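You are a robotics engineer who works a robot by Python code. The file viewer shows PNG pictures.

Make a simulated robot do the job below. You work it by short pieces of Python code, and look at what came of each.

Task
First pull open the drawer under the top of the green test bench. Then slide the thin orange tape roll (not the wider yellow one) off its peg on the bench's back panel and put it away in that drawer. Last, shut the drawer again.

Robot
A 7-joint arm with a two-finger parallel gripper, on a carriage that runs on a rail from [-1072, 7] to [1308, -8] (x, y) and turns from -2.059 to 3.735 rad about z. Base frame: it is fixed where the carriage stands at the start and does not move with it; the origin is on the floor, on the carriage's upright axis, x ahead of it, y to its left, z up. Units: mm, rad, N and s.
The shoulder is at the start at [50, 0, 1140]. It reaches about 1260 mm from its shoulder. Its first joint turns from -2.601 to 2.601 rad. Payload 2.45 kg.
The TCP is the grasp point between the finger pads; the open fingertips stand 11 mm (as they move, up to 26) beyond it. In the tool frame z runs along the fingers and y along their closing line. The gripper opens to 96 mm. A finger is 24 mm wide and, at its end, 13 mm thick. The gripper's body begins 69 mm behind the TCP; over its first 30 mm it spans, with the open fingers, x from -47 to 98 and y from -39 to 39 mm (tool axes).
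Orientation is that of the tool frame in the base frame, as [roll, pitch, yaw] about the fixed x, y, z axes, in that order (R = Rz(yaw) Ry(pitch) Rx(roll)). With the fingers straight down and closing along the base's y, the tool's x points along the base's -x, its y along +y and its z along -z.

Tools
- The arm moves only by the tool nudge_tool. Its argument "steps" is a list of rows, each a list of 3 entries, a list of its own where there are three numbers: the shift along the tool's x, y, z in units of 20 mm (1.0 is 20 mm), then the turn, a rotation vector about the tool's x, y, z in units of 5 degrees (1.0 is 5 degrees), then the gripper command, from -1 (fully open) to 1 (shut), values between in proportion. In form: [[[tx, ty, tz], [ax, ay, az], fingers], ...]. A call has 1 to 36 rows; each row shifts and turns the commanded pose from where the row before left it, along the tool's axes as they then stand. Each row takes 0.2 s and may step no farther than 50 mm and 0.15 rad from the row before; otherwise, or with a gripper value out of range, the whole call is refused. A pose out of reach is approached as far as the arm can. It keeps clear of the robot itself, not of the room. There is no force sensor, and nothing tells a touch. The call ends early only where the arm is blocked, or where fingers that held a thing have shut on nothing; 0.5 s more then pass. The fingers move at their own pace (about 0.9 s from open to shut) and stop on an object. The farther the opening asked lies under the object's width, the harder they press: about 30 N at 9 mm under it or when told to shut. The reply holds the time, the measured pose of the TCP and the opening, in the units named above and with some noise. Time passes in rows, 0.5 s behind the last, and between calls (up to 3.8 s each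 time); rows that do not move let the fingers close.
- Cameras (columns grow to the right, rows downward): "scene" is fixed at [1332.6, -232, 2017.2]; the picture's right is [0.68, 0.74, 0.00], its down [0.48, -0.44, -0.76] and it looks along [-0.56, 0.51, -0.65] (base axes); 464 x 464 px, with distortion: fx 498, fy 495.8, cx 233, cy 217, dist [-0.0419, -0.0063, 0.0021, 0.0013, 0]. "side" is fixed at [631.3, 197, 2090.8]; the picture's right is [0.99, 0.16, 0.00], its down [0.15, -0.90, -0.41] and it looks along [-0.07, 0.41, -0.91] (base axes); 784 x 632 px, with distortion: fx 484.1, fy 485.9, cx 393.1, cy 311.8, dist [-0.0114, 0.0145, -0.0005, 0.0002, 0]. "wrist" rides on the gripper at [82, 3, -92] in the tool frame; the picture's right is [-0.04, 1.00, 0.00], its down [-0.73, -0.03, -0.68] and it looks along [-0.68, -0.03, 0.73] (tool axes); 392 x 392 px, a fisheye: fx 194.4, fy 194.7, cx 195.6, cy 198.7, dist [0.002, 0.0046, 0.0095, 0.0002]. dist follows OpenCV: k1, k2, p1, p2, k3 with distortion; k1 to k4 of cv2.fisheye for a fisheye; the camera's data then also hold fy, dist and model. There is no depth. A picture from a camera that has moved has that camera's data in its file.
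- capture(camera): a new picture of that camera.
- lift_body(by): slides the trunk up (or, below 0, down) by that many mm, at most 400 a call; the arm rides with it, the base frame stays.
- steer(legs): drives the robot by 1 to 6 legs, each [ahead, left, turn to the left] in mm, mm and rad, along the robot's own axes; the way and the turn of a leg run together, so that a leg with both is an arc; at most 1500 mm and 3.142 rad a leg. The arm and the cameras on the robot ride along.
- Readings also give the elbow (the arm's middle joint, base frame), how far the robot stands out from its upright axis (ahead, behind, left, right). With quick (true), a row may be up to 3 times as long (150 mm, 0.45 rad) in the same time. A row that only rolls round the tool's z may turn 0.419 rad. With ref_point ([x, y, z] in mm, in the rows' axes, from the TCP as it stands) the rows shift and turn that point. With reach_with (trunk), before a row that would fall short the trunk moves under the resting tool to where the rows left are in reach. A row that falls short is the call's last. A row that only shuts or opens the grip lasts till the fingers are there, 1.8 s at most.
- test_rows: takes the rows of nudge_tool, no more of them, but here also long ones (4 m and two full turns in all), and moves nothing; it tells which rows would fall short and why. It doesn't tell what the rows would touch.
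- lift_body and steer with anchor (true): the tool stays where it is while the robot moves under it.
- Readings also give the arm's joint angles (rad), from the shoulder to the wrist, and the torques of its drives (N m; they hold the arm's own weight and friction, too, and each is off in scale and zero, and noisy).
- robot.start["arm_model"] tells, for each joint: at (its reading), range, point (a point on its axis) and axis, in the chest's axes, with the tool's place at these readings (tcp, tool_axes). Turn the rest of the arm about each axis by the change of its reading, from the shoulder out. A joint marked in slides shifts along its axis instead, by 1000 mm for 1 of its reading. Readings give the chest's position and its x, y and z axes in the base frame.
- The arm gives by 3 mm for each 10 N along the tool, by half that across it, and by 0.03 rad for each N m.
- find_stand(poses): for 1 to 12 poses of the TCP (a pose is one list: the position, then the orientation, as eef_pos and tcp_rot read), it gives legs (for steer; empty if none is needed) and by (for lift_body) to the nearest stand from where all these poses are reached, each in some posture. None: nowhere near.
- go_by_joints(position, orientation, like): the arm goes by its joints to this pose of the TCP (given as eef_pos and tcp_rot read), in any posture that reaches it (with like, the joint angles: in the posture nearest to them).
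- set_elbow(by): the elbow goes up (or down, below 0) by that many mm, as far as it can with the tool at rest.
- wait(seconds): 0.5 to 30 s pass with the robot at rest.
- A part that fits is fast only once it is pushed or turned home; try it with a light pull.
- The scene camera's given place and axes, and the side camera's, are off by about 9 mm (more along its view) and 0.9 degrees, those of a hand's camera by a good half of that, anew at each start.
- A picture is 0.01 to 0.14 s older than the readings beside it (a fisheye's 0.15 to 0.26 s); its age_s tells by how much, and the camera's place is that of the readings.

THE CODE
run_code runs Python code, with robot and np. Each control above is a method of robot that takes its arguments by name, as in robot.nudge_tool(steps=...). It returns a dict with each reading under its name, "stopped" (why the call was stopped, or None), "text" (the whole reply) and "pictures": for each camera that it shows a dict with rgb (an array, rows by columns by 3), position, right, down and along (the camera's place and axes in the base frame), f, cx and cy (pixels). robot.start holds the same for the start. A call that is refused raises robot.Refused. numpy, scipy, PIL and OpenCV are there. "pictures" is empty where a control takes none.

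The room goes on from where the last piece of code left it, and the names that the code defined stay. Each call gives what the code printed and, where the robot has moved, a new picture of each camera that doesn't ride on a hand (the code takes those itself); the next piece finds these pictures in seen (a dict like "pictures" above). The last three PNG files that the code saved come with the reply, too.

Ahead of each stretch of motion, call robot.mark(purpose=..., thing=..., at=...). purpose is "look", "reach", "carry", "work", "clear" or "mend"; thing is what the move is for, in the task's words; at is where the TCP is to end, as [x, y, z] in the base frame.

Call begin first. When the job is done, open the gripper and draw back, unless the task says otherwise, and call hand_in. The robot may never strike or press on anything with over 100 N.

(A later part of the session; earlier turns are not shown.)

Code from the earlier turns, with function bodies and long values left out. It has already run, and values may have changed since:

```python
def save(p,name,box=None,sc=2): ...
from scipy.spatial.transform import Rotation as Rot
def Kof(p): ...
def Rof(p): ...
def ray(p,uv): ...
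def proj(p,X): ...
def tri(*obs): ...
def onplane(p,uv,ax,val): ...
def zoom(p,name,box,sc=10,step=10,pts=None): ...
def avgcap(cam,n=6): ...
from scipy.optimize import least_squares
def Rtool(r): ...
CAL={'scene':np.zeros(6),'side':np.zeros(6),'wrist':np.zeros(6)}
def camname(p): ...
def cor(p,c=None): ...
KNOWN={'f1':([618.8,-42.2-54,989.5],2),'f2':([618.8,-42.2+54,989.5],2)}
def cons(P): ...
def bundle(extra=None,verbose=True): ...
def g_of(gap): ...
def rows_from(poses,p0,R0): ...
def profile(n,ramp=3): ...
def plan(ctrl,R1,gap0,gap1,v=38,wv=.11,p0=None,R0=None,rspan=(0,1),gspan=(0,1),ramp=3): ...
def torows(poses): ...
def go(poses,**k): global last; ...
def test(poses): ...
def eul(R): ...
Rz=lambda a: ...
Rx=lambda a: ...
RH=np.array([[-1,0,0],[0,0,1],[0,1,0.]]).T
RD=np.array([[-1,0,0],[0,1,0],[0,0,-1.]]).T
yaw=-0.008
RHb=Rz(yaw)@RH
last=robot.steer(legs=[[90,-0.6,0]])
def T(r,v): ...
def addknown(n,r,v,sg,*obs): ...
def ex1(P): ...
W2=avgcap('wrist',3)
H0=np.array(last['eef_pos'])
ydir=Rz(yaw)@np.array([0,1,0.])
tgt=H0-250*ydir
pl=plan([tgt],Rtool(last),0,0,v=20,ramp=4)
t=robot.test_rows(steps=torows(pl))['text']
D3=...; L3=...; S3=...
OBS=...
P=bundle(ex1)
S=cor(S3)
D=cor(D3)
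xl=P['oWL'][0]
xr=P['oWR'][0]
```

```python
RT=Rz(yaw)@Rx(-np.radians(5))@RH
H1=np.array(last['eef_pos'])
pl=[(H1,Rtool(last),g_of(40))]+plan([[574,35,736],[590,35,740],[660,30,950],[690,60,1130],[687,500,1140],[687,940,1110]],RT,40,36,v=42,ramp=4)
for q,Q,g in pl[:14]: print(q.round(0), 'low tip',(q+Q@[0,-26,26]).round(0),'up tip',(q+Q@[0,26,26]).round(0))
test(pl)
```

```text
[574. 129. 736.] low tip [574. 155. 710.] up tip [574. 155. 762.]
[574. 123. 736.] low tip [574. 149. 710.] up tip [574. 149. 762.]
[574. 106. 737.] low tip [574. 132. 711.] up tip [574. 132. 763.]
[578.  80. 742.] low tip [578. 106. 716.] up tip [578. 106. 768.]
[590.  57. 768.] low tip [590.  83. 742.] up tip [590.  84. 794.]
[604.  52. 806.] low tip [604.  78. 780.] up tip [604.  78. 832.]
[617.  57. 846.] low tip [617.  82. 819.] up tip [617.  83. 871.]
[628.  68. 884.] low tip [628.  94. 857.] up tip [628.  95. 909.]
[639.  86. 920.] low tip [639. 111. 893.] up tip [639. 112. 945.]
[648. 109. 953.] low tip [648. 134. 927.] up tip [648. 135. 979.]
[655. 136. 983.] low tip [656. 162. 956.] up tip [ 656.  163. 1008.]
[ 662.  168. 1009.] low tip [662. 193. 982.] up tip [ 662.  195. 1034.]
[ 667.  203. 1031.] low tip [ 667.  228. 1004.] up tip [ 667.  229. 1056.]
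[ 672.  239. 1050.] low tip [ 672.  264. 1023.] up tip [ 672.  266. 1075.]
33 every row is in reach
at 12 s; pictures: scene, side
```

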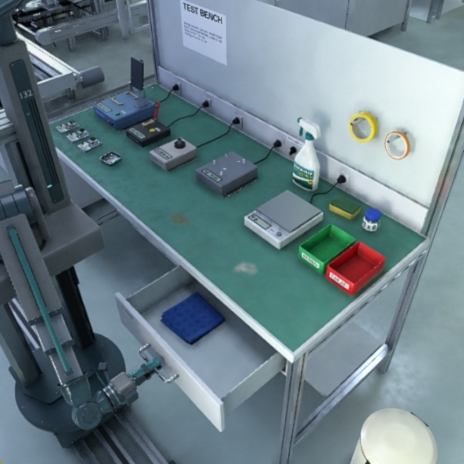

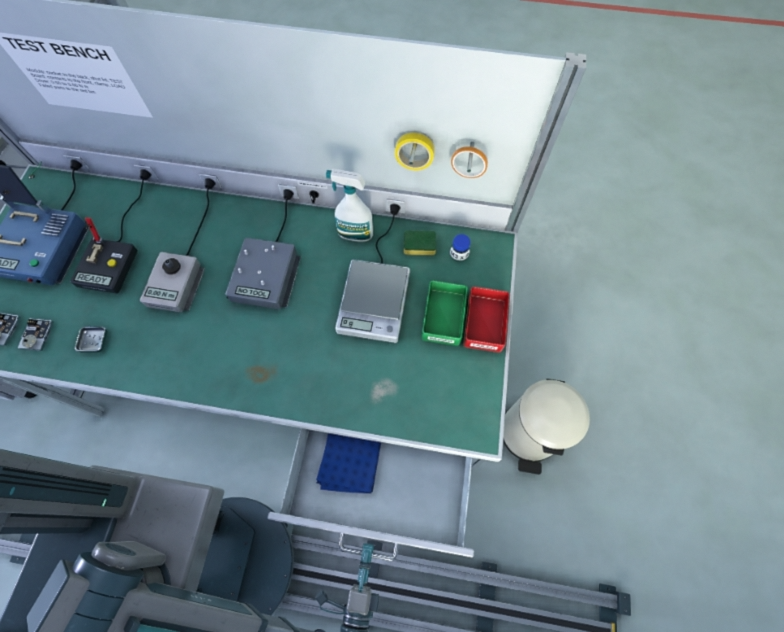

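```python
robot.mark(purpose='clear',thing='drawer handle',at=[574,80,738])
go([(H1,Rtool(last),g_of(38))]+plan([[574,80,738]],RHb,38,38,v=25,ramp=2))
robot.mark(purpose='reach',thing='orange tape roll',at=[687,1035,1101])
pl=plan([[610,40,860],[680,40,1120],[687,500,1140],[687,940,1110]],RT,38,38,v=42,ramp=4)
t=robot.test_rows(steps=torows(pl))['text']; print(len(pl),t)
if 'every row' in t:
    go(pl)
    W4=avgcap('wrist',5); L4=dict(last); S4=avgcap('scene',4); D4=avgcap('side',4)
    zoom(W4,'a.png',(0,0,392,392),3,20,pts=proj(cor(W4),[P[k] for k in ['pegO_tip','pegO_base','pegY_tip','ringO','cap','matBR']]))
```

```text
t: 13.4
eef_pos: [573.0, 79.3, 736.9]
tcp_rot: [1.573, 0.001, 3.129]
finger_gap: 37.4
joint angles: [0.307, 0.845, 0.073, 0.073, 1.37, -1.789, -0.749]
joint torques: [0.25, 15.29, -26.15, -19.58, 0.9, -1.08, 0.19]
elbow: [500.6, -116.0, 804.4]
joints allow a turn about the tool's z of: [3.665, -2.269]
trunk travel left (down, up): [-645.0, 65.0]
robot x, y, heading: [93.2, -0.1, -0.0]
stands out: [1429.0, 1373.0, 334.0, 219.0]
chest position: [91.2, -1.2, 1140.1]
chest axes: [[1.0, 0.0, 0.0], [0.0, 1.0, 0.0], [0.0, 0.0, 1.0]]
31 every row is in reach
t: 20.0
eef_pos: [687.6, 937.5, 1116.3]
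tcp_rot: [1.652, 0.002, 3.136]
finger_gap: 37.4
joint angles: [-0.923, 1.564, 0.223, 0.223, 1.447, -0.644, 0.093]
joint torques: [-0.34, 31.47, -0.86, -0.04, 0.96, 0.24, 0.09]
elbow: [625.8, 643.6, 1130.6]
joints allow a turn about the tool's z of: [2.793, -2.967]
trunk travel left (down, up): [-645.0, 65.0]
robot x, y, heading: [93.2, -0.1, -0.0]
stands out: [1429.0, 1373.0, 966.0, 218.0]
chest position: [91.3, -1.3, 1140.1]
chest axes: [[1.0, 0.0, 0.0], [0.0, 1.0, 0.0], [0.0, 0.0, 1.0]]
at 20 s; pictures: scene, side, a.png
```

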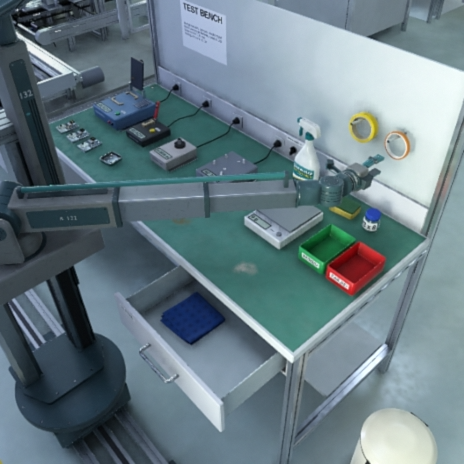

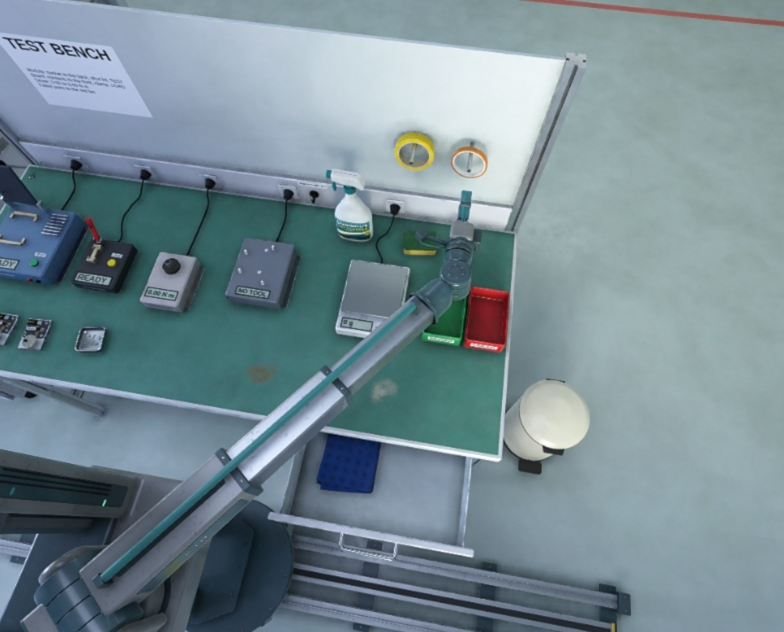

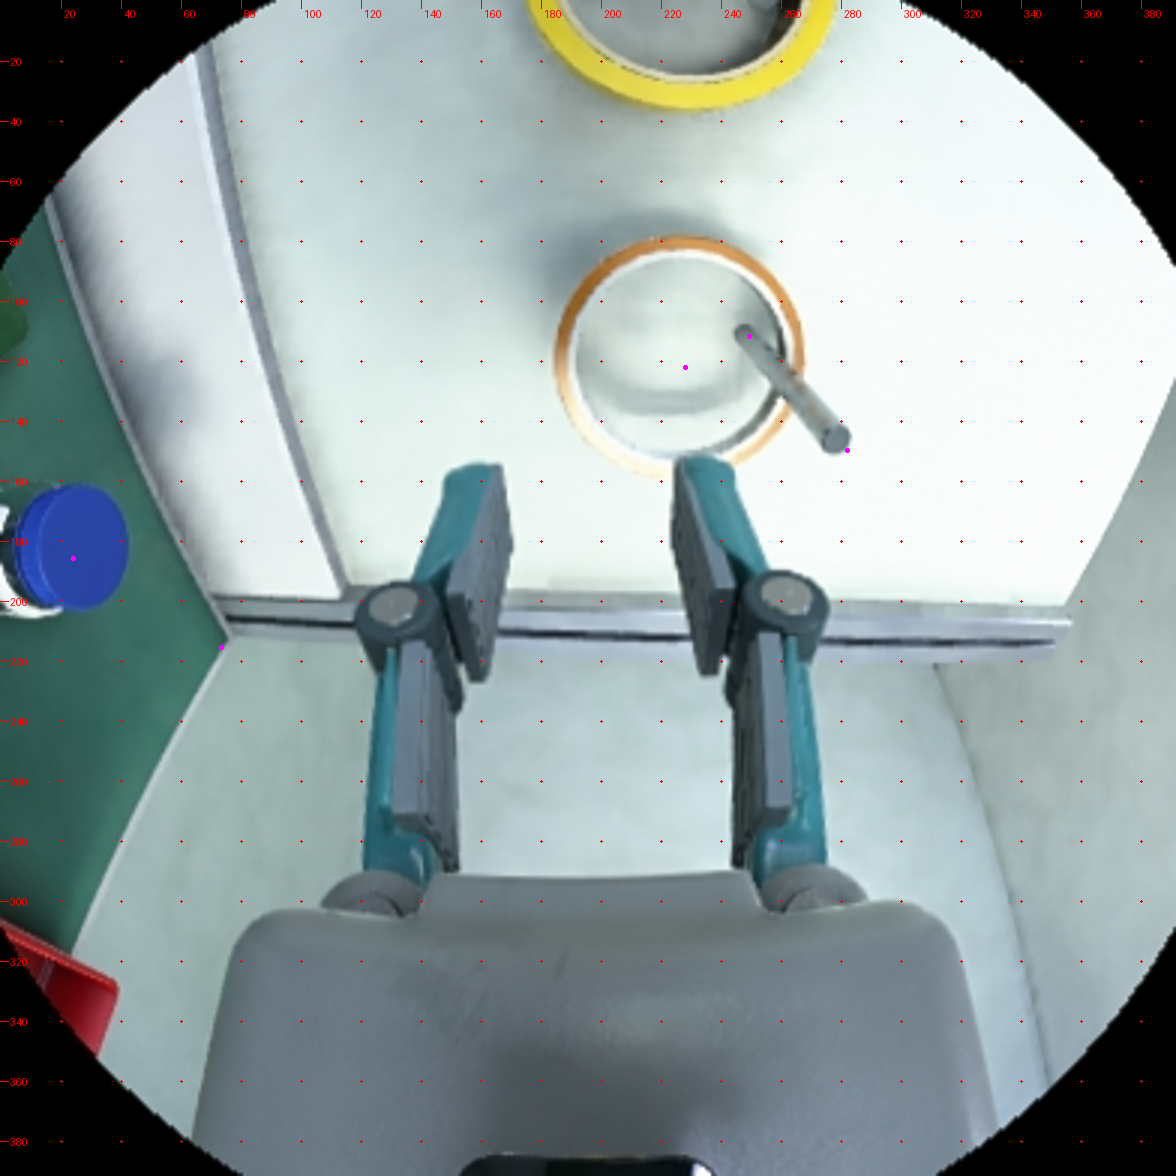

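```python
zoom(W4,'a.png',(170,65,295,175),10)
tips=T(L4,[[0,25,25.5],[0,-25,25.5],[0,0,0]])
zoom(D4,'b.png',(430,130,510,240),10,pts=proj(cor(D4),tips))
zoom(S4,'c.png',(340,120,425,205),12,pts=proj(cor(S4),tips))
```

```text
at 20 s; pictures: a.png, b.png, c.png
```

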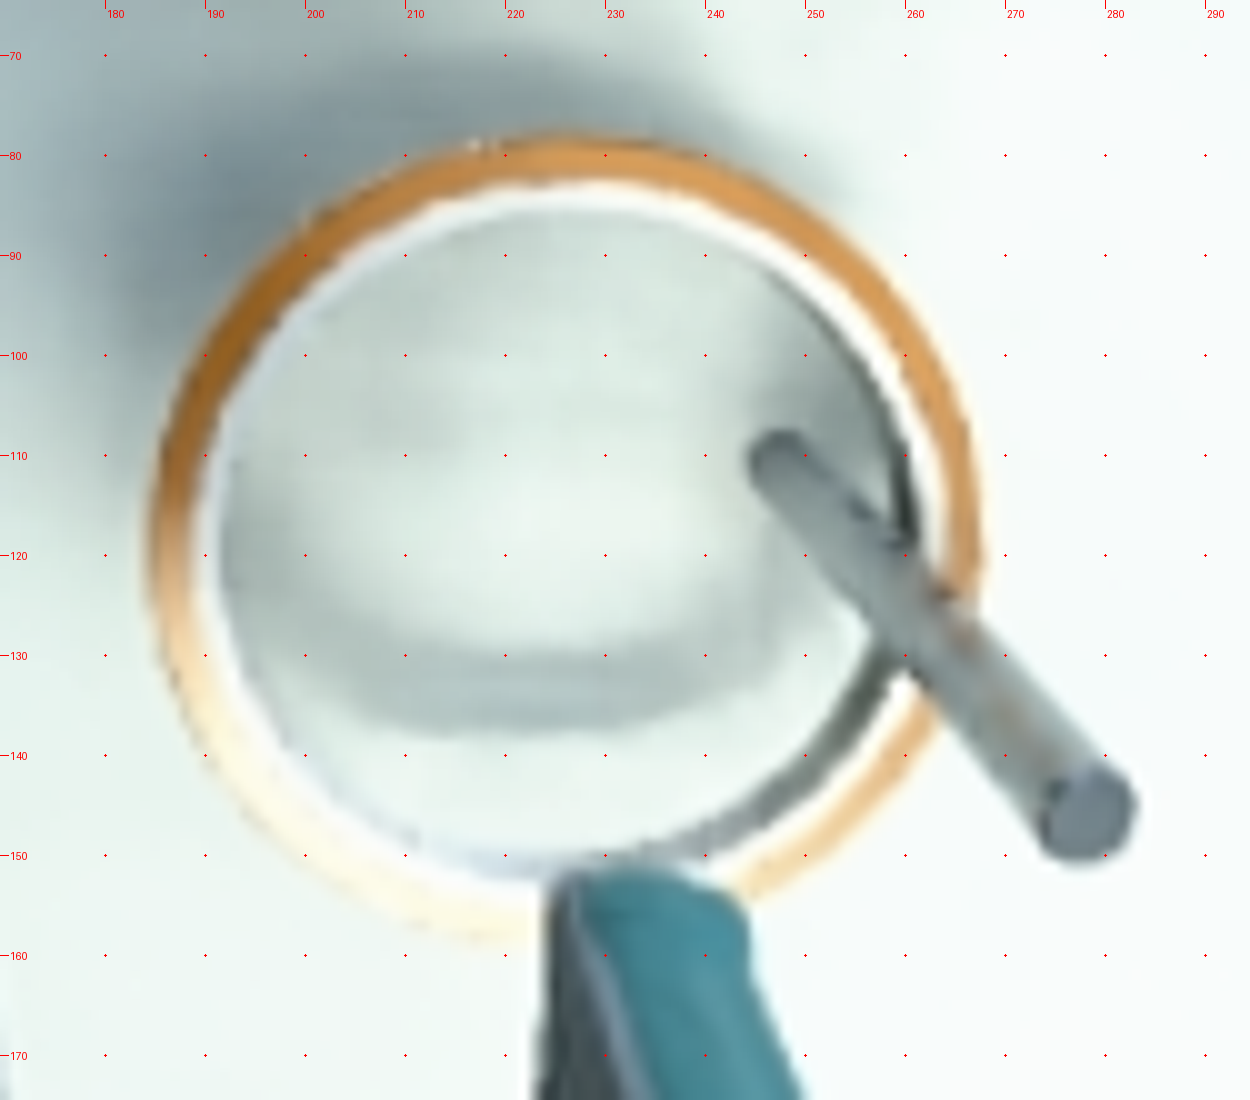

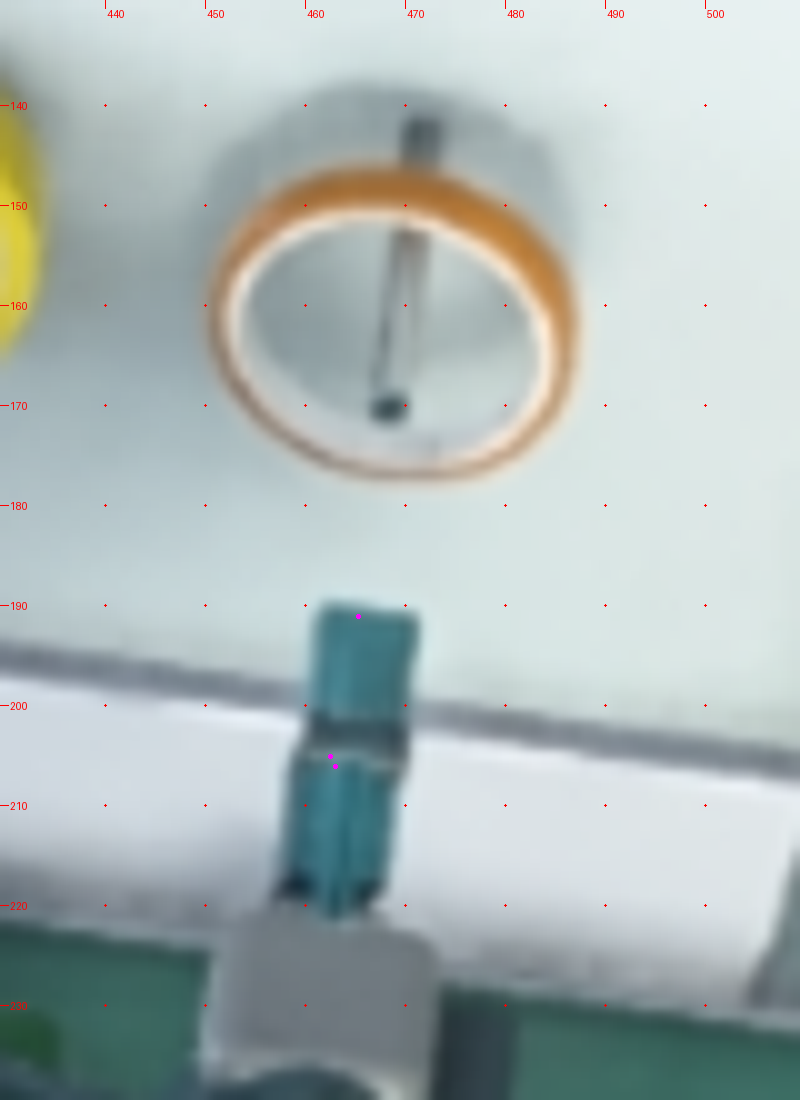

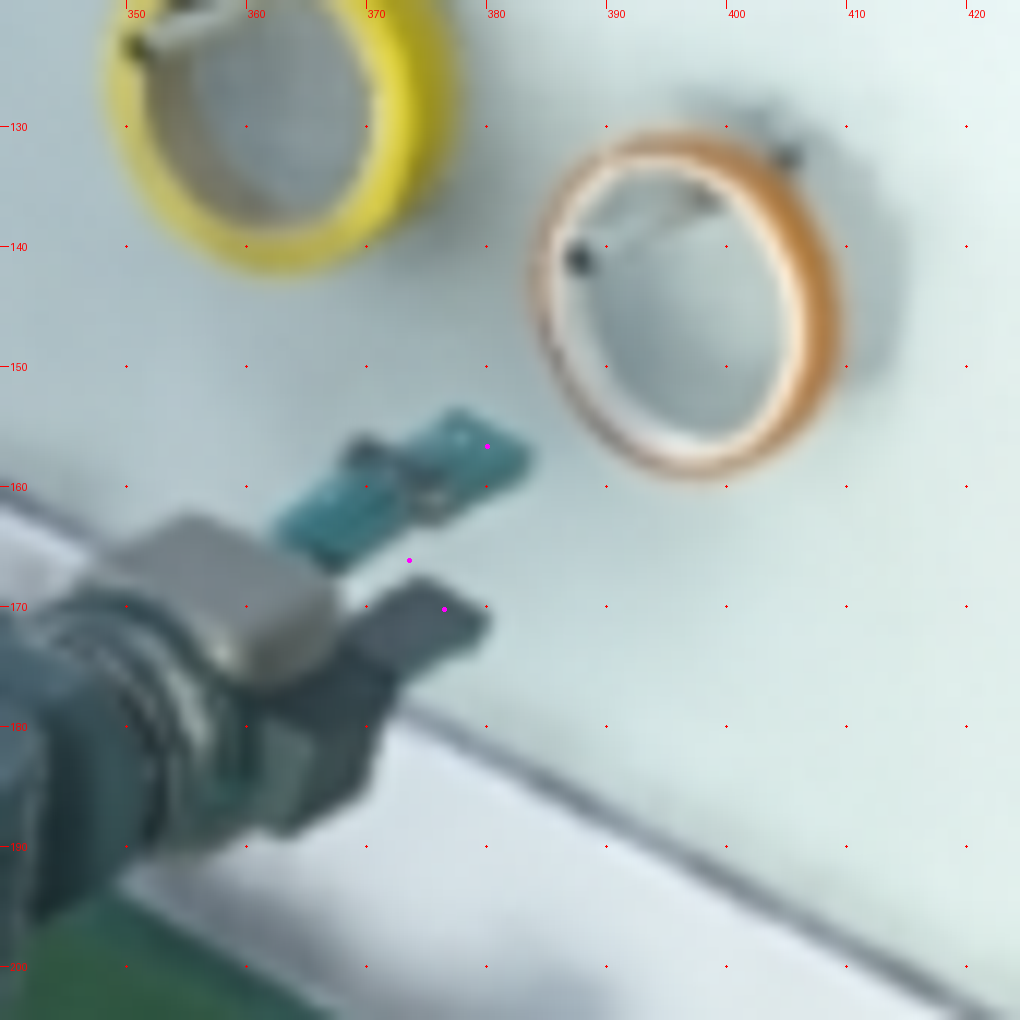

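```python
OBS=[o for o in OBS if o[0] not in('t2',)]; KNOWN.pop('t2',None)
OBS+=[('pegO_tip',W4,(278.4,146),.6),('pegO_base',W4,(247.5,110.4),.7),('cap',W4,(25.3,182),1),('matBR',W4,(74,211.5),1)]
addknown('t4',L4,[0,28,25.5],[1,1,1.5],(D4,(466.5,190),.5),(S4,(380.9,155),.6))
addknown('t5',L4,[0,-18.7,25.5],[1,1,1],(S4,(377.6,168.8),.6))
P=bundle(ex1,False)
print({k:(v[:3].round(1),np.degrees(v[3:]).round(2)) for k,v in CAL.items()})
for k in ['pegO_tip','pegO_base','ringO','matFR','hR','cloth']: print(k,P[k].round(1))
RO=[ # picture, circle (radius index, back?), points
(W4,0,0,[(226,77.8),(210,81),(200,86.6),(190,97.7),(184,118),(186,130),(267.6,120),(264.5,104),(260,95),(250,84.8),(240,79.8),(250,151.3),(260,142),(218,159.3)]),
(W4,1,0,[(228,82.5),(210,86.3),(200,93),(191.6,105),(188.7,120),(240,84.6),(250,90.5),(260,103.5),(264,118),(250,147.3),(260,136)]),
(W4,2,0,[(228,85.5),(191.4,120),(250,94),(261.3,117),(250,144),(240,150.3),(220,152.5),(257,136)]),
(W4,2,1,[(258.5,116),(250,140),(240,147.3),(220,149.7),(255.3,132)]),
(D4,1,0,[(466,150),(452,161),(485,165),(471,176),(458,152.3),(478,154),(480,173.8)]),
(D4,0,0,[(471,178),(450.1,162),(460,175.3),(481,175.5)]),
(D4,0,1,[(467,145.6),(480,150),(458,148),(486,157.5)]),
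(S4,1,0,[(394,132.3),(406.6,146),(397.5,158),(385,143),(402,136.5)]),
(S4,0,0,[(397.5,159.8),(383.5,143),(388,154.7)]),
(S4,0,1,[(409.7,146),(405,134.7),(397,130.3)]),
]
def circ(x,ri,bk,n=240):
    R=Rot.from_euler('xz',x[3:5]).as_matrix(); a=np.linspace(0,2*np.pi,n)
    return x[:3]+(np.c_[x[5+ri]*np.cos(a),np.full(n,bk*x[8]),x[5+ri]*np.sin(a)])@R.T
def sdist(c,pt):
    a=c[:-1];d=c[1:]-a;t=np.clip(((pt-a)*d).sum(1)/(d*d).sum(1),0,1);e=pt-(a+t[:,None]*d);n=np.linalg.norm(e,axis=1);i=n.argmin()
    return n[i]*np.sign(d[i,0]*e[i,1]-d[i,1]*e[i,0])
def fitring(RO,x0):
    def f(x):
        r=[]
        for p,ri,bk,pts in RO:
            c=proj(cor(p),circ(x,ri,bk)); r+=[sdist(c,np.array(q,float)) for q in pts]
        return np.array(r)
    res=least_squares(f,x0,x_scale=[1,1,1,.02,.02,1,1,1,1]); sd=np.sqrt(np.diag(np.linalg.inv(res.jac.T@res.jac)))*res.fun.std()
    print(res.x.round(3),sd.round(3),res.fun.std()); return res.x
xr=fitring(RO,[686,1050,1141,0,0,45,41,38,12])
zoom(W4,'a.png',(170,65,295,175),8,pts=np.vstack([proj(cor(W4),circ(xr,i,b,40)) for i,b in[(0,0),(1,0),(2,1)]]))
```

```text
{'scene': (array([-0.9, -2.2, 12.9]), array([-0.76, -0.26,  0.45])), 'side': (array([ 0.1,  0.8, -0.2]), array([0.09, 0.02, 0.14])), 'wrist': (array([0.6, 1.5, 8.3]), array([ 0.02,  0.43, -0.15]))}
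pegO_tip [ 684.8  994.9 1181. ]
pegO_base [ 686.  1094.  1169.8]
ringO [ 685.6 1052.  1139.9]
matFR [859.5 407.3 848. ]
hR [644.5 380.8 736.6]
cloth [558.6 282.  692. ]
[ 6.856810e+02  1.050301e+03  1.141193e+03 -1.120000e-01 -1.510000e-01
  4.561100e+01  4.087000e+01  3.784500e+01  9.109000e+00] [0.144 0.293 0.104 0.008 0.01  0.118 0.12  0.139 0.515] 0.3306672583474103
at 20 s; pictures: a.png
```

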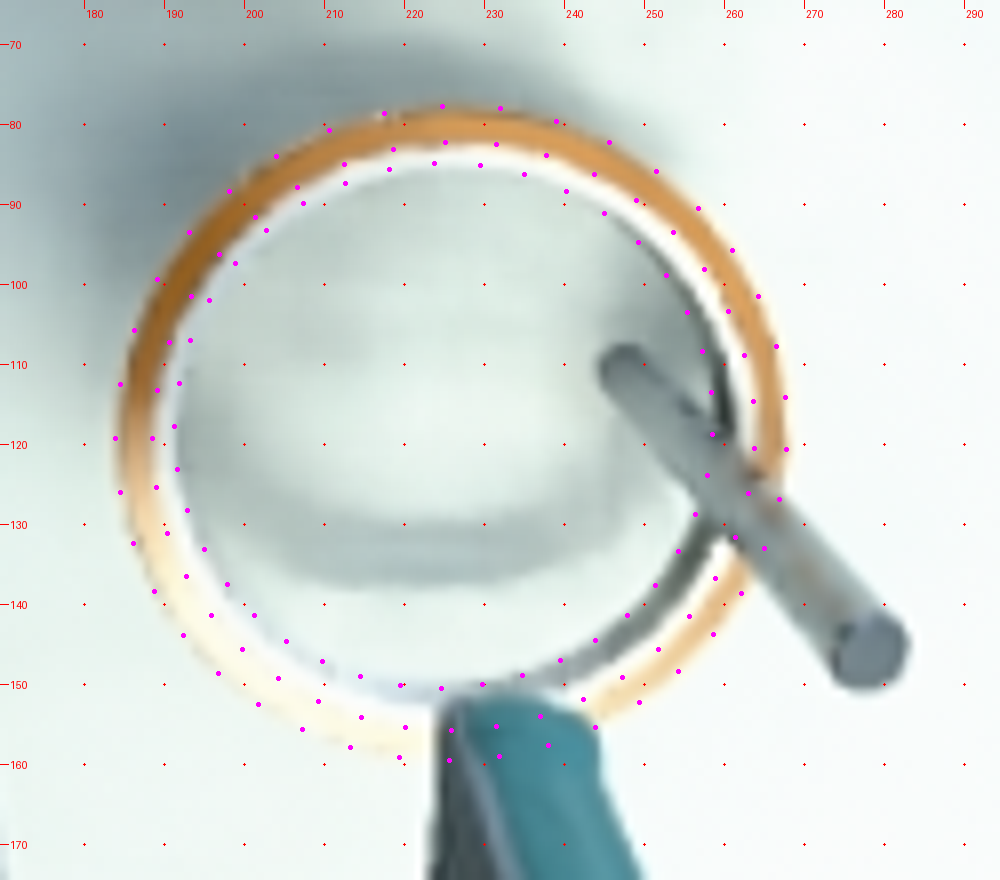

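```python
Rr=Rot.from_euler('xz',xr[3:5]).as_matrix(); RG=Rr@RH
G=xr[:3]+Rr@np.array([0,9.1+2-26,-41.7]); print(G)
robot.mark(purpose='reach',thing='orange tape roll',at=[float(x) for x in G])
pl=plan([G-45*RG[:,2],G],RG,38,30,v=25,wv=.06,ramp=2,rspan=(0,.7))
t=robot.test_rows(steps=torows(pl))['text']; print(len(pl),t)
if 'every row' in t:
    go(pl)
    W5=avgcap('wrist',5); L5=dict(last); S5=avgcap('scene',4); D5=avgcap('side',4)
    zoom(W5,'a.png',(140,90,350,260),6,pts=np.vstack([proj(cor(W5),circ(xr,i,b,40)) for i,b in[(0,0),(1,0),(2,1)]]))
    zoom(D5,'b.png',(430,130,510,220),10)
    zoom(S5,'c.png',(350,115,425,190),12)
```

```text
[ 682.75611018 1031.04570223 1101.42387824]
6 every row is in reach
t: 21.7
eef_pos: [683.7, 1031.1, 1100.3]
tcp_rot: [1.686, -0.001, 2.99]
finger_gap: 30.8
joint angles: [-1.014, 1.555, 0.253, 0.253, 1.319, -0.417, 0.225]
joint torques: [-0.46, 33.55, -0.72, -0.33, 0.57, 0.41, 0.12]
elbow: [598.8, 733.4, 1127.0]
joints allow a turn about the tool's z of: [2.793, -3.142]
trunk travel left (down, up): [-645.0, 65.0]
robot x, y, heading: [93.2, -0.1, -0.0]
stands out: [1429.0, 1373.0, 1063.0, 218.0]
chest position: [91.2, -1.3, 1140.1]
chest axes: [[1.0, 0.0, 0.0], [0.0, 1.0, 0.0], [0.0, 0.0, 1.0]]
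at 22 s; pictures: scene, side, a.png, b.png, c.png
```

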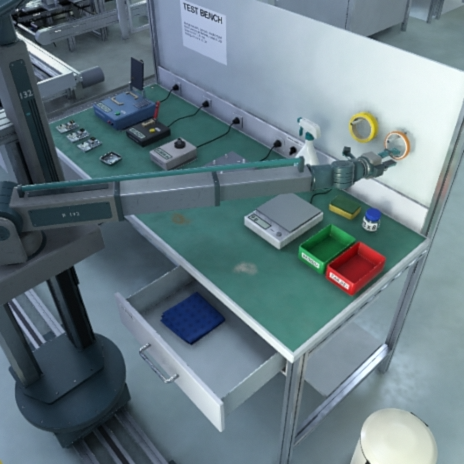

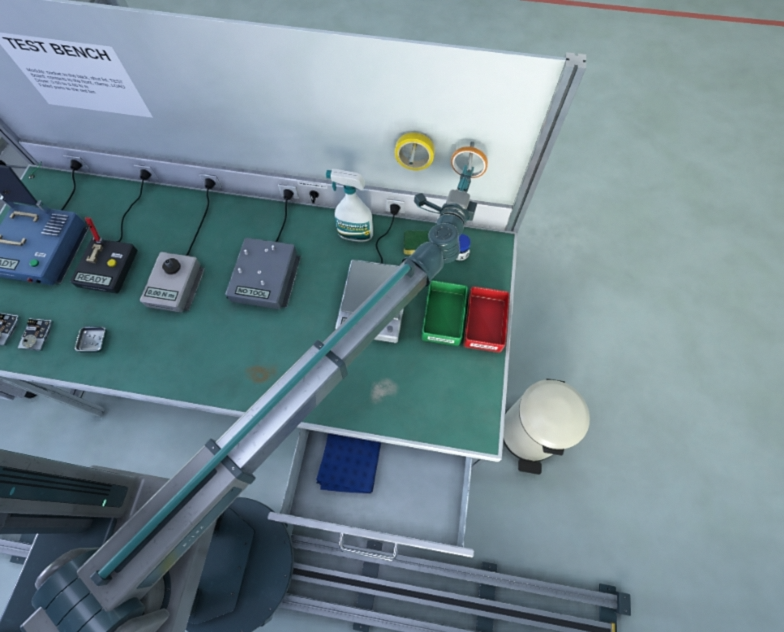

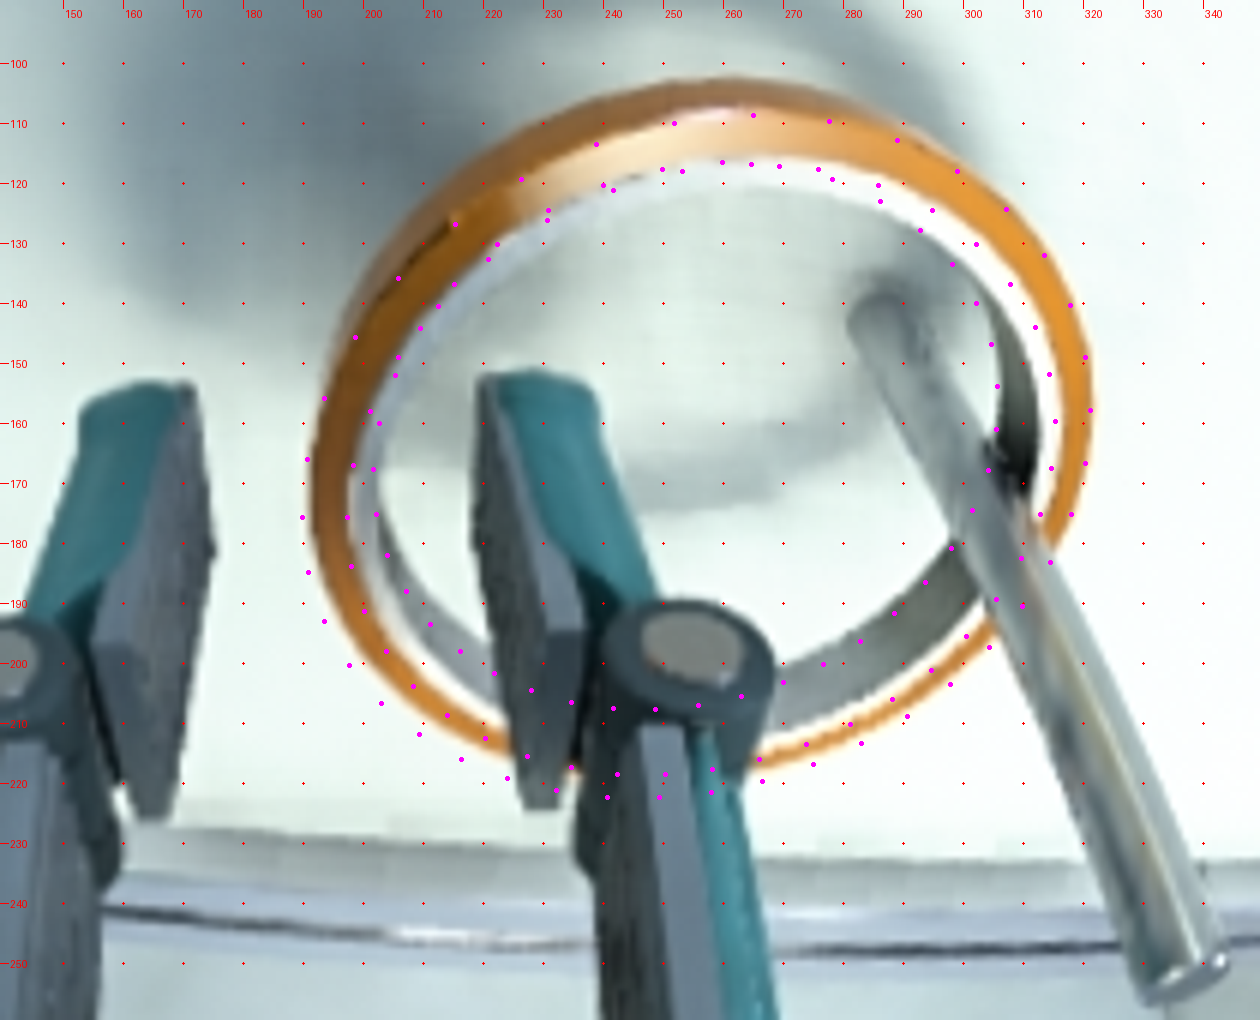

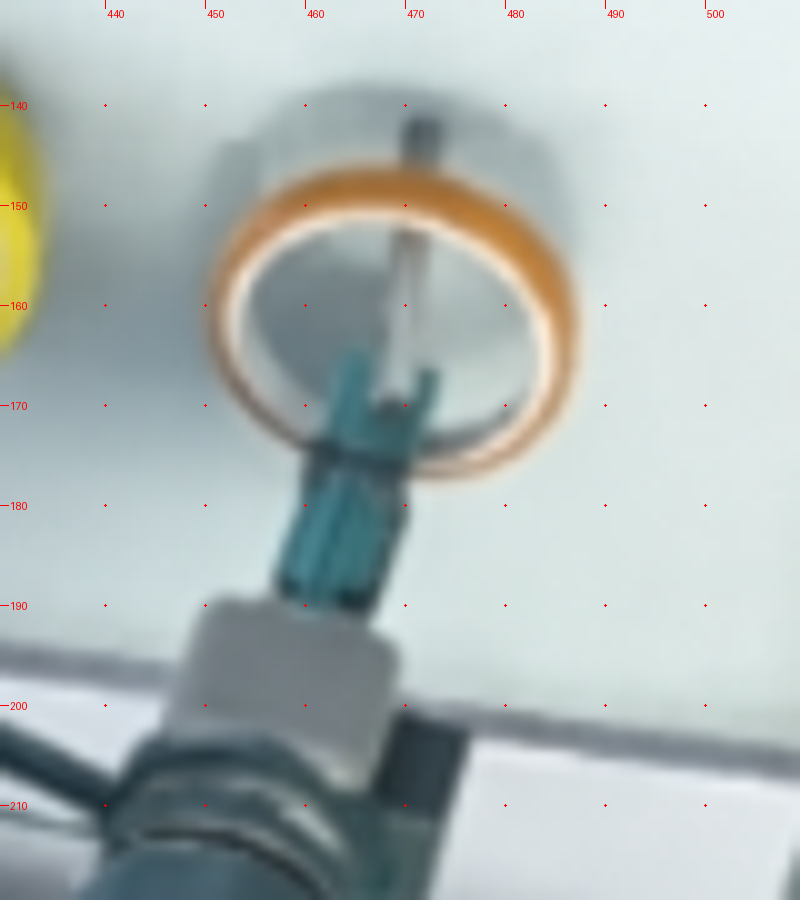

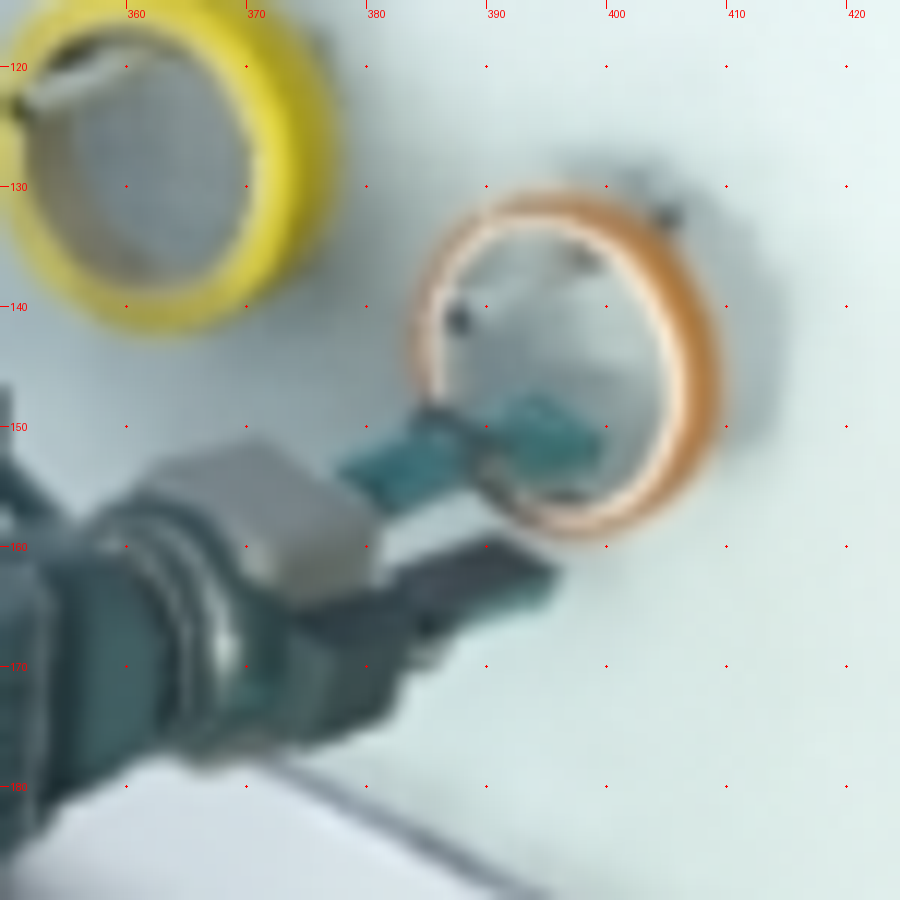

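```python
RO5=[(W5,0,0,[(262,107.3),(321.6,157),(310,126.6),(300,117.8),(191,172),(215,126),(240,111.5),(280,212.2),(300,198.5),(210,209.5),(200,200)]),
(W5,1,0,[(265,115.3),(240,120),(220,132),(197.4,172),(316.4,158),(300,127),(210,205),(280,209.7),(300,194.8),(208,146)]),
(W5,2,0,[(265,120.3),(312.6,158),(300,133.5),(202.3,171),(280,206.5),(300,191),(215,203.3)]),
(W5,2,1,[(306.3,156),(280,196.8),(290,189.3),(215,195.3)]),
(W5,0,1,[(261,102),(240,105.7),(220,117),(205,131.5)])]
xr2=fitring(RO+RO5,xr)
xr3=fitring(RO[:4]+RO5,xr)
for x in (xr2,xr3):
    R_=Rot.from_euler('xz',x[3:5]).as_matrix()
    print('front wall pt in tool',Rtool(L5).T@(x[:3]+R_@[0,0,-41.7]-np.array(L5['eef_pos'])))
```

```text
[ 6.856650e+02  1.051712e+03  1.141414e+03 -1.100000e-01 -1.440000e-01
  4.564400e+01  4.114200e+01  3.819300e+01  8.971000e+00] [0.175 0.229 0.098 0.005 0.006 0.128 0.13  0.133 0.335] 0.5330768505595579
[ 6.863310e+02  1.052632e+03  1.141643e+03 -1.110000e-01 -1.450000e-01
  4.594500e+01  4.145800e+01  3.843300e+01  9.005000e+00] [0.228 0.294 0.11  0.005 0.006 0.151 0.154 0.142 0.329] 0.5062052930552964
front wall pt in tool [ 1.13534115  1.51740721 16.02171127]
front wall pt in tool [ 0.618689    1.86111928 16.96309111]
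at 22 s; pictures: none, as the robot has not moved
```

```python
q=T(last,[0.5,2.5,2.0])[0]
robot.mark(purpose='reach',thing='orange tape roll',at=[float(x) for x in q])
go([(q,Rtool(last),g_of(22)),(q,Rtool(last),1.0)])
W6=avgcap('wrist',5); L6=dict(last)
zoom(W6,'a.png',(140,90,350,270),6,pts=np.vstack([proj(cor(W6),circ(xr3,i,b,40)) for i,b in[(0,0),(1,0),(2,1)]]))
```

```text
t: 22.6
eef_pos: [682.5, 1033.3, 1102.7]
tcp_rot: [1.684, 0.001, 2.992]
finger_gap: 10.7
joint angles: [-1.014, 1.559, 0.255, 0.255, 1.318, -0.417, 0.229]
joint torques: [0.4, 32.44, -0.18, -0.63, 0.56, 0.44, 0.14]
elbow: [598.7, 734.4, 1127.8]
joints allow a turn about the tool's z of: [2.793, -3.142]
trunk travel left (down, up): [-645.0, 65.0]
robot x, y, heading: [93.2, -0.1, -0.0]
stands out: [1429.0, 1373.0, 1064.0, 219.0]
chest position: [91.1, -1.4, 1140.1]
chest axes: [[1.0, 0.0, 0.0001], [0.0, 1.0, 0.0001], [-0.0001, -0.0001, 1.0]]
at 23 s; pictures: scene, side, a.png
```

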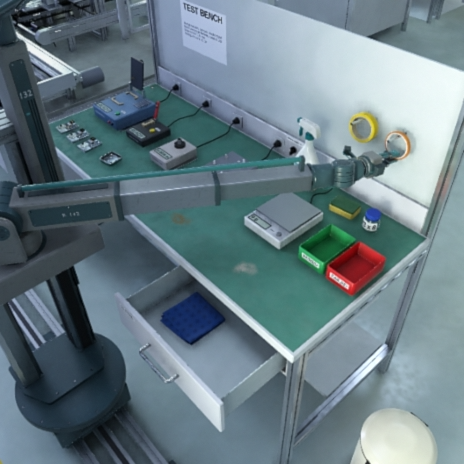

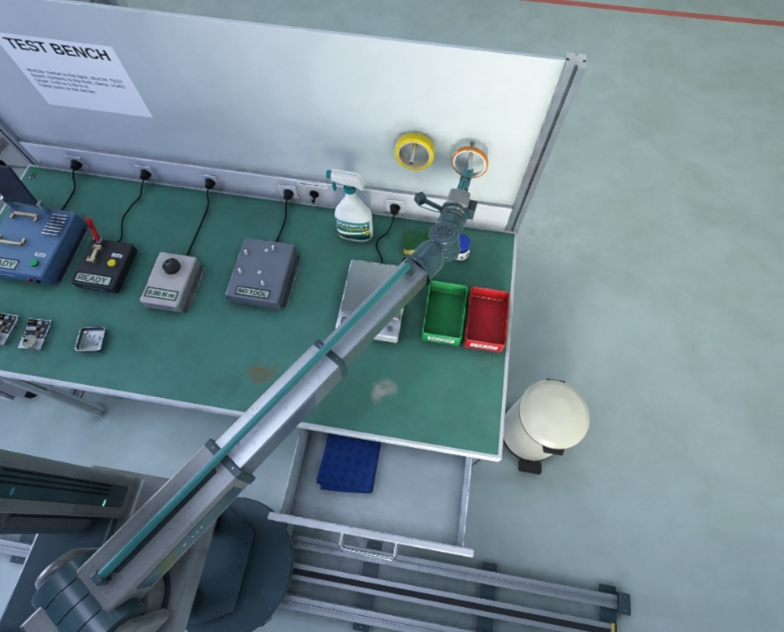

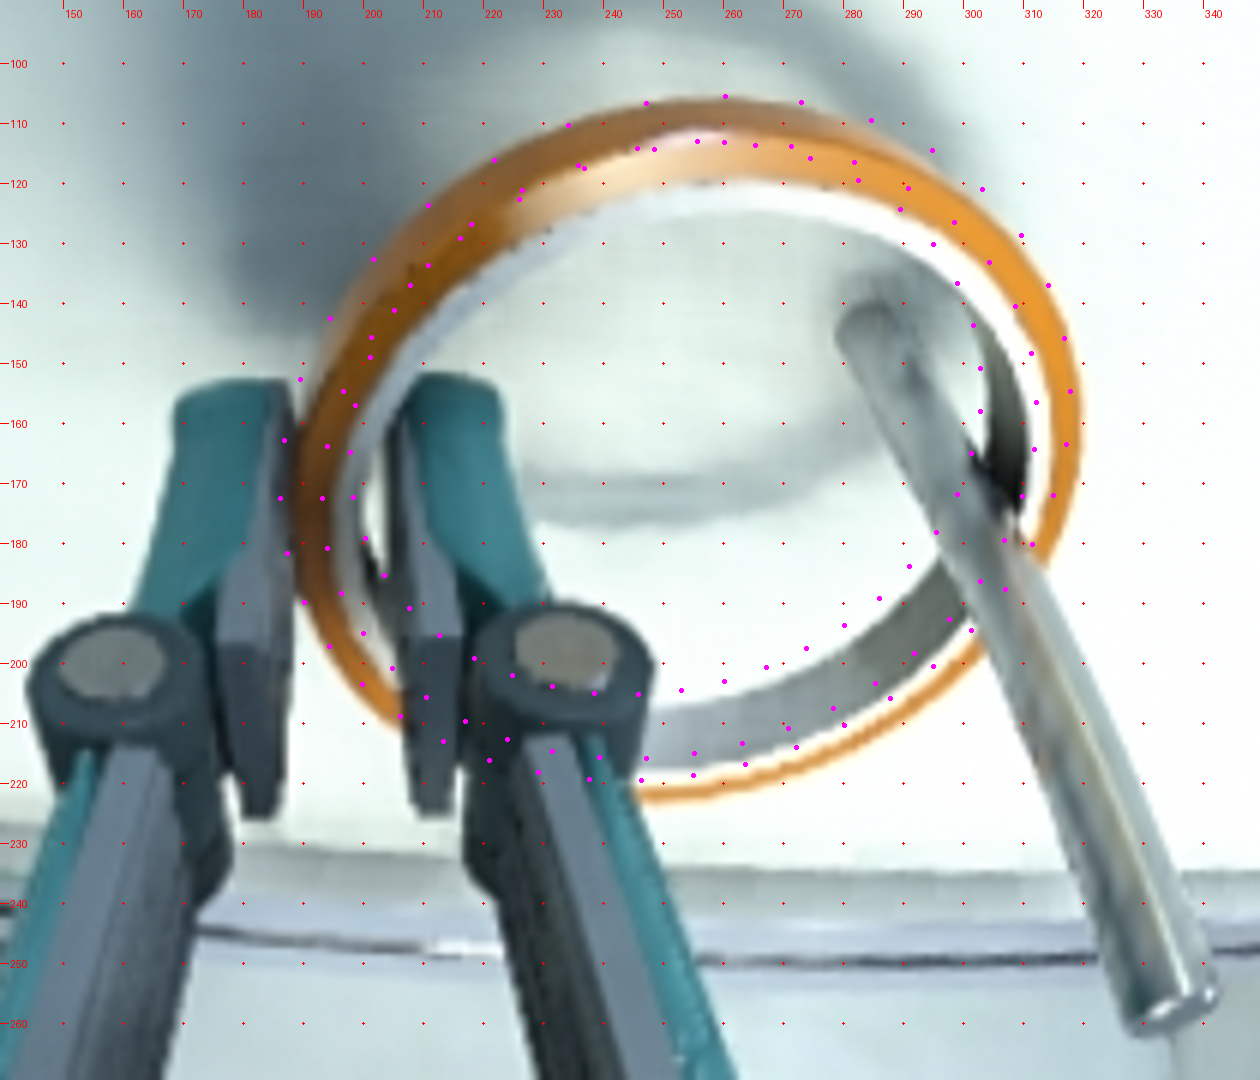

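```python
g0=np.array(last['eef_pos']); pd=P['pegO_tip']-P['pegO_base']; pd/=np.linalg.norm(pd)
RDb=Rz(yaw)@RD
slide=[(g0+pd*d+np.array([0,0,l]),Rtool(last),1.0) for d,l in [(2,3),(10,6),(24,8),(43,9),(66,9),(94,9)]]
e=slide[-1][0]
rest=plan([e+pd*300,[685,272,1150],[685,272,880]],RDb,0,0,v=40,wv=.10,p0=e,R0=Rtool(last),rspan=(0.03,.9),ramp=3)
pl=slide+rest[1:]
for q,Q,g in pl: print(q.round(0),(q+Q@[0,87,26]).round(0),(q-217*Q[:,2]).round(0))
print([round(np.linalg.norm(r[0])*20) for r in torows(pl)])
test(pl)
```

```text
[ 682. 1031. 1106.] [ 688. 1067. 1189.] [ 650.  818. 1130.]
[ 682. 1023. 1110.] [ 688. 1059. 1193.] [ 650.  810. 1134.]
[ 682. 1009. 1113.] [ 687. 1045. 1197.] [ 650.  796. 1138.]
[ 682.  991. 1117.] [ 687. 1026. 1200.] [ 650.  777. 1141.]
[ 682.  968. 1119.] [ 687. 1003. 1203.] [ 650.  755. 1144.]
[ 681.  940. 1122.] [ 687.  975. 1206.] [ 649.  727. 1147.]
[ 681.  911. 1125.] [ 686.  946. 1209.] [ 649.  698. 1151.]
[ 681.  876. 1129.] [ 686.  916. 1210.] [ 650.  664. 1164.]
[ 681.  836. 1132.] [ 686.  881. 1211.] [ 651.  627. 1180.]
[ 681.  796. 1134.] [ 686.  846. 1210.] [ 652.  591. 1197.]
[ 681.  757. 1136.] [ 686.  812. 1207.] [ 654.  557. 1216.]
[ 681.  717. 1136.] [ 687.  779. 1202.] [ 656.  524. 1234.]
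[ 681.  677. 1136.] [ 687.  745. 1196.] [ 658.  494. 1252.]
[ 681.  637. 1134.] [ 687.  711. 1187.] [ 661.  467. 1268.]
[ 681.  598. 1132.] [ 687.  677. 1177.] [ 663.  443. 1281.]
[ 681.  561. 1127.] [ 687.  643. 1164.] [ 666.  420. 1292.]
[ 682.  523. 1121.] [ 687.  609. 1149.] [ 669.  399. 1299.]
[ 682.  485. 1113.] [ 686.  573. 1132.] [ 671.  379. 1302.]
[ 682.  447. 1101.] [ 686.  537. 1112.] [ 674.  360. 1300.]
[ 683.  409. 1086.] [ 686.  500. 1089.] [ 677.  342. 1293.]
[ 683.  374. 1067.] [ 686.  465. 1062.] [ 679.  325. 1279.]
[ 684.  342. 1044.] [ 686.  432. 1031.] [ 681.  309. 1258.]
[ 684.  315. 1015.] [686. 404. 996.] [ 683.  297. 1231.]
[685. 294. 981.] [686. 381. 957.] [ 684.  288. 1198.]
[685. 280. 943.] [686. 367. 917.] [ 685.  280. 1160.]
[685. 274. 909.] [686. 361. 883.] [ 685.  274. 1126.]
[685. 272. 888.] [686. 359. 862.] [ 685.  272. 1105.]
[685. 272. 880.] [686. 359. 854.] [ 685.  272. 1097.]
[4, 9, 14, 19, 23, 28, 29, 35, 40, 40, 40, 40, 40, 40, 39, 38, 38, 39, 40, 40, 40, 40, 40, 40, 40, 35, 21, 8]
28 every row is in reach
at 23 s; pictures: scene, side
```

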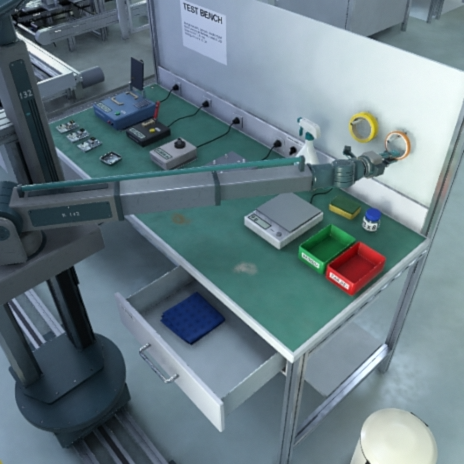

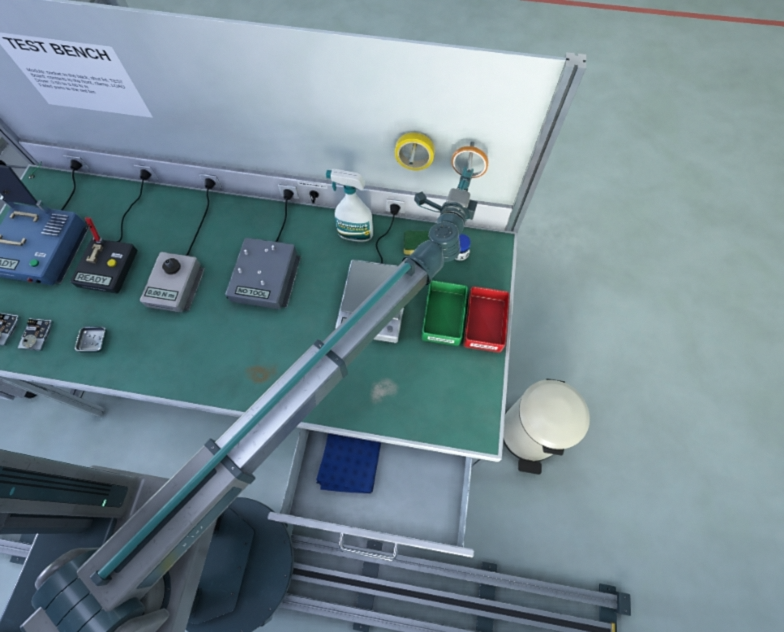

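```python
robot.mark(purpose='carry',thing='orange tape roll',at=[685,272,706])
go(pl)
W7=avgcap('wrist',5); L7=dict(last); S7=avgcap('scene',4); D7=avgcap('side',4)
zoom(W7,'a.png',(0,0,392,392),3,20,pts=proj(cor(W7),[P[k] for k in ['cloth','oWR','oFR','matFR']]))
```

```text
t: 28.7
eef_pos: [684.5, 272.2, 877.7]
tcp_rot: [3.139, -0.007, 3.128]
finger_gap: 10.2
joint angles: [-0.464, 1.496, 0.075, 0.075, 0.005, -1.503, 0.478]
joint torques: [-0.33, 20.08, -3.31, -2.25, 0.03, 0.09, 0.11]
elbow: [596.7, 224.6, 1103.3]
joints allow a turn about the tool's z of: [2.443, -3.491]
trunk travel left (down, up): [-645.0, 65.0]
robot x, y, heading: [93.2, -0.1, -0.0]
stands out: [1429.0, 1373.0, 333.0, 219.0]
chest position: [91.3, -1.3, 1140.1]
chest axes: [[1.0, 0.0, 0.0], [0.0, 1.0, 0.0], [0.0, 0.0, 1.0]]
at 29 s; pictures: scene, side, a.png
```

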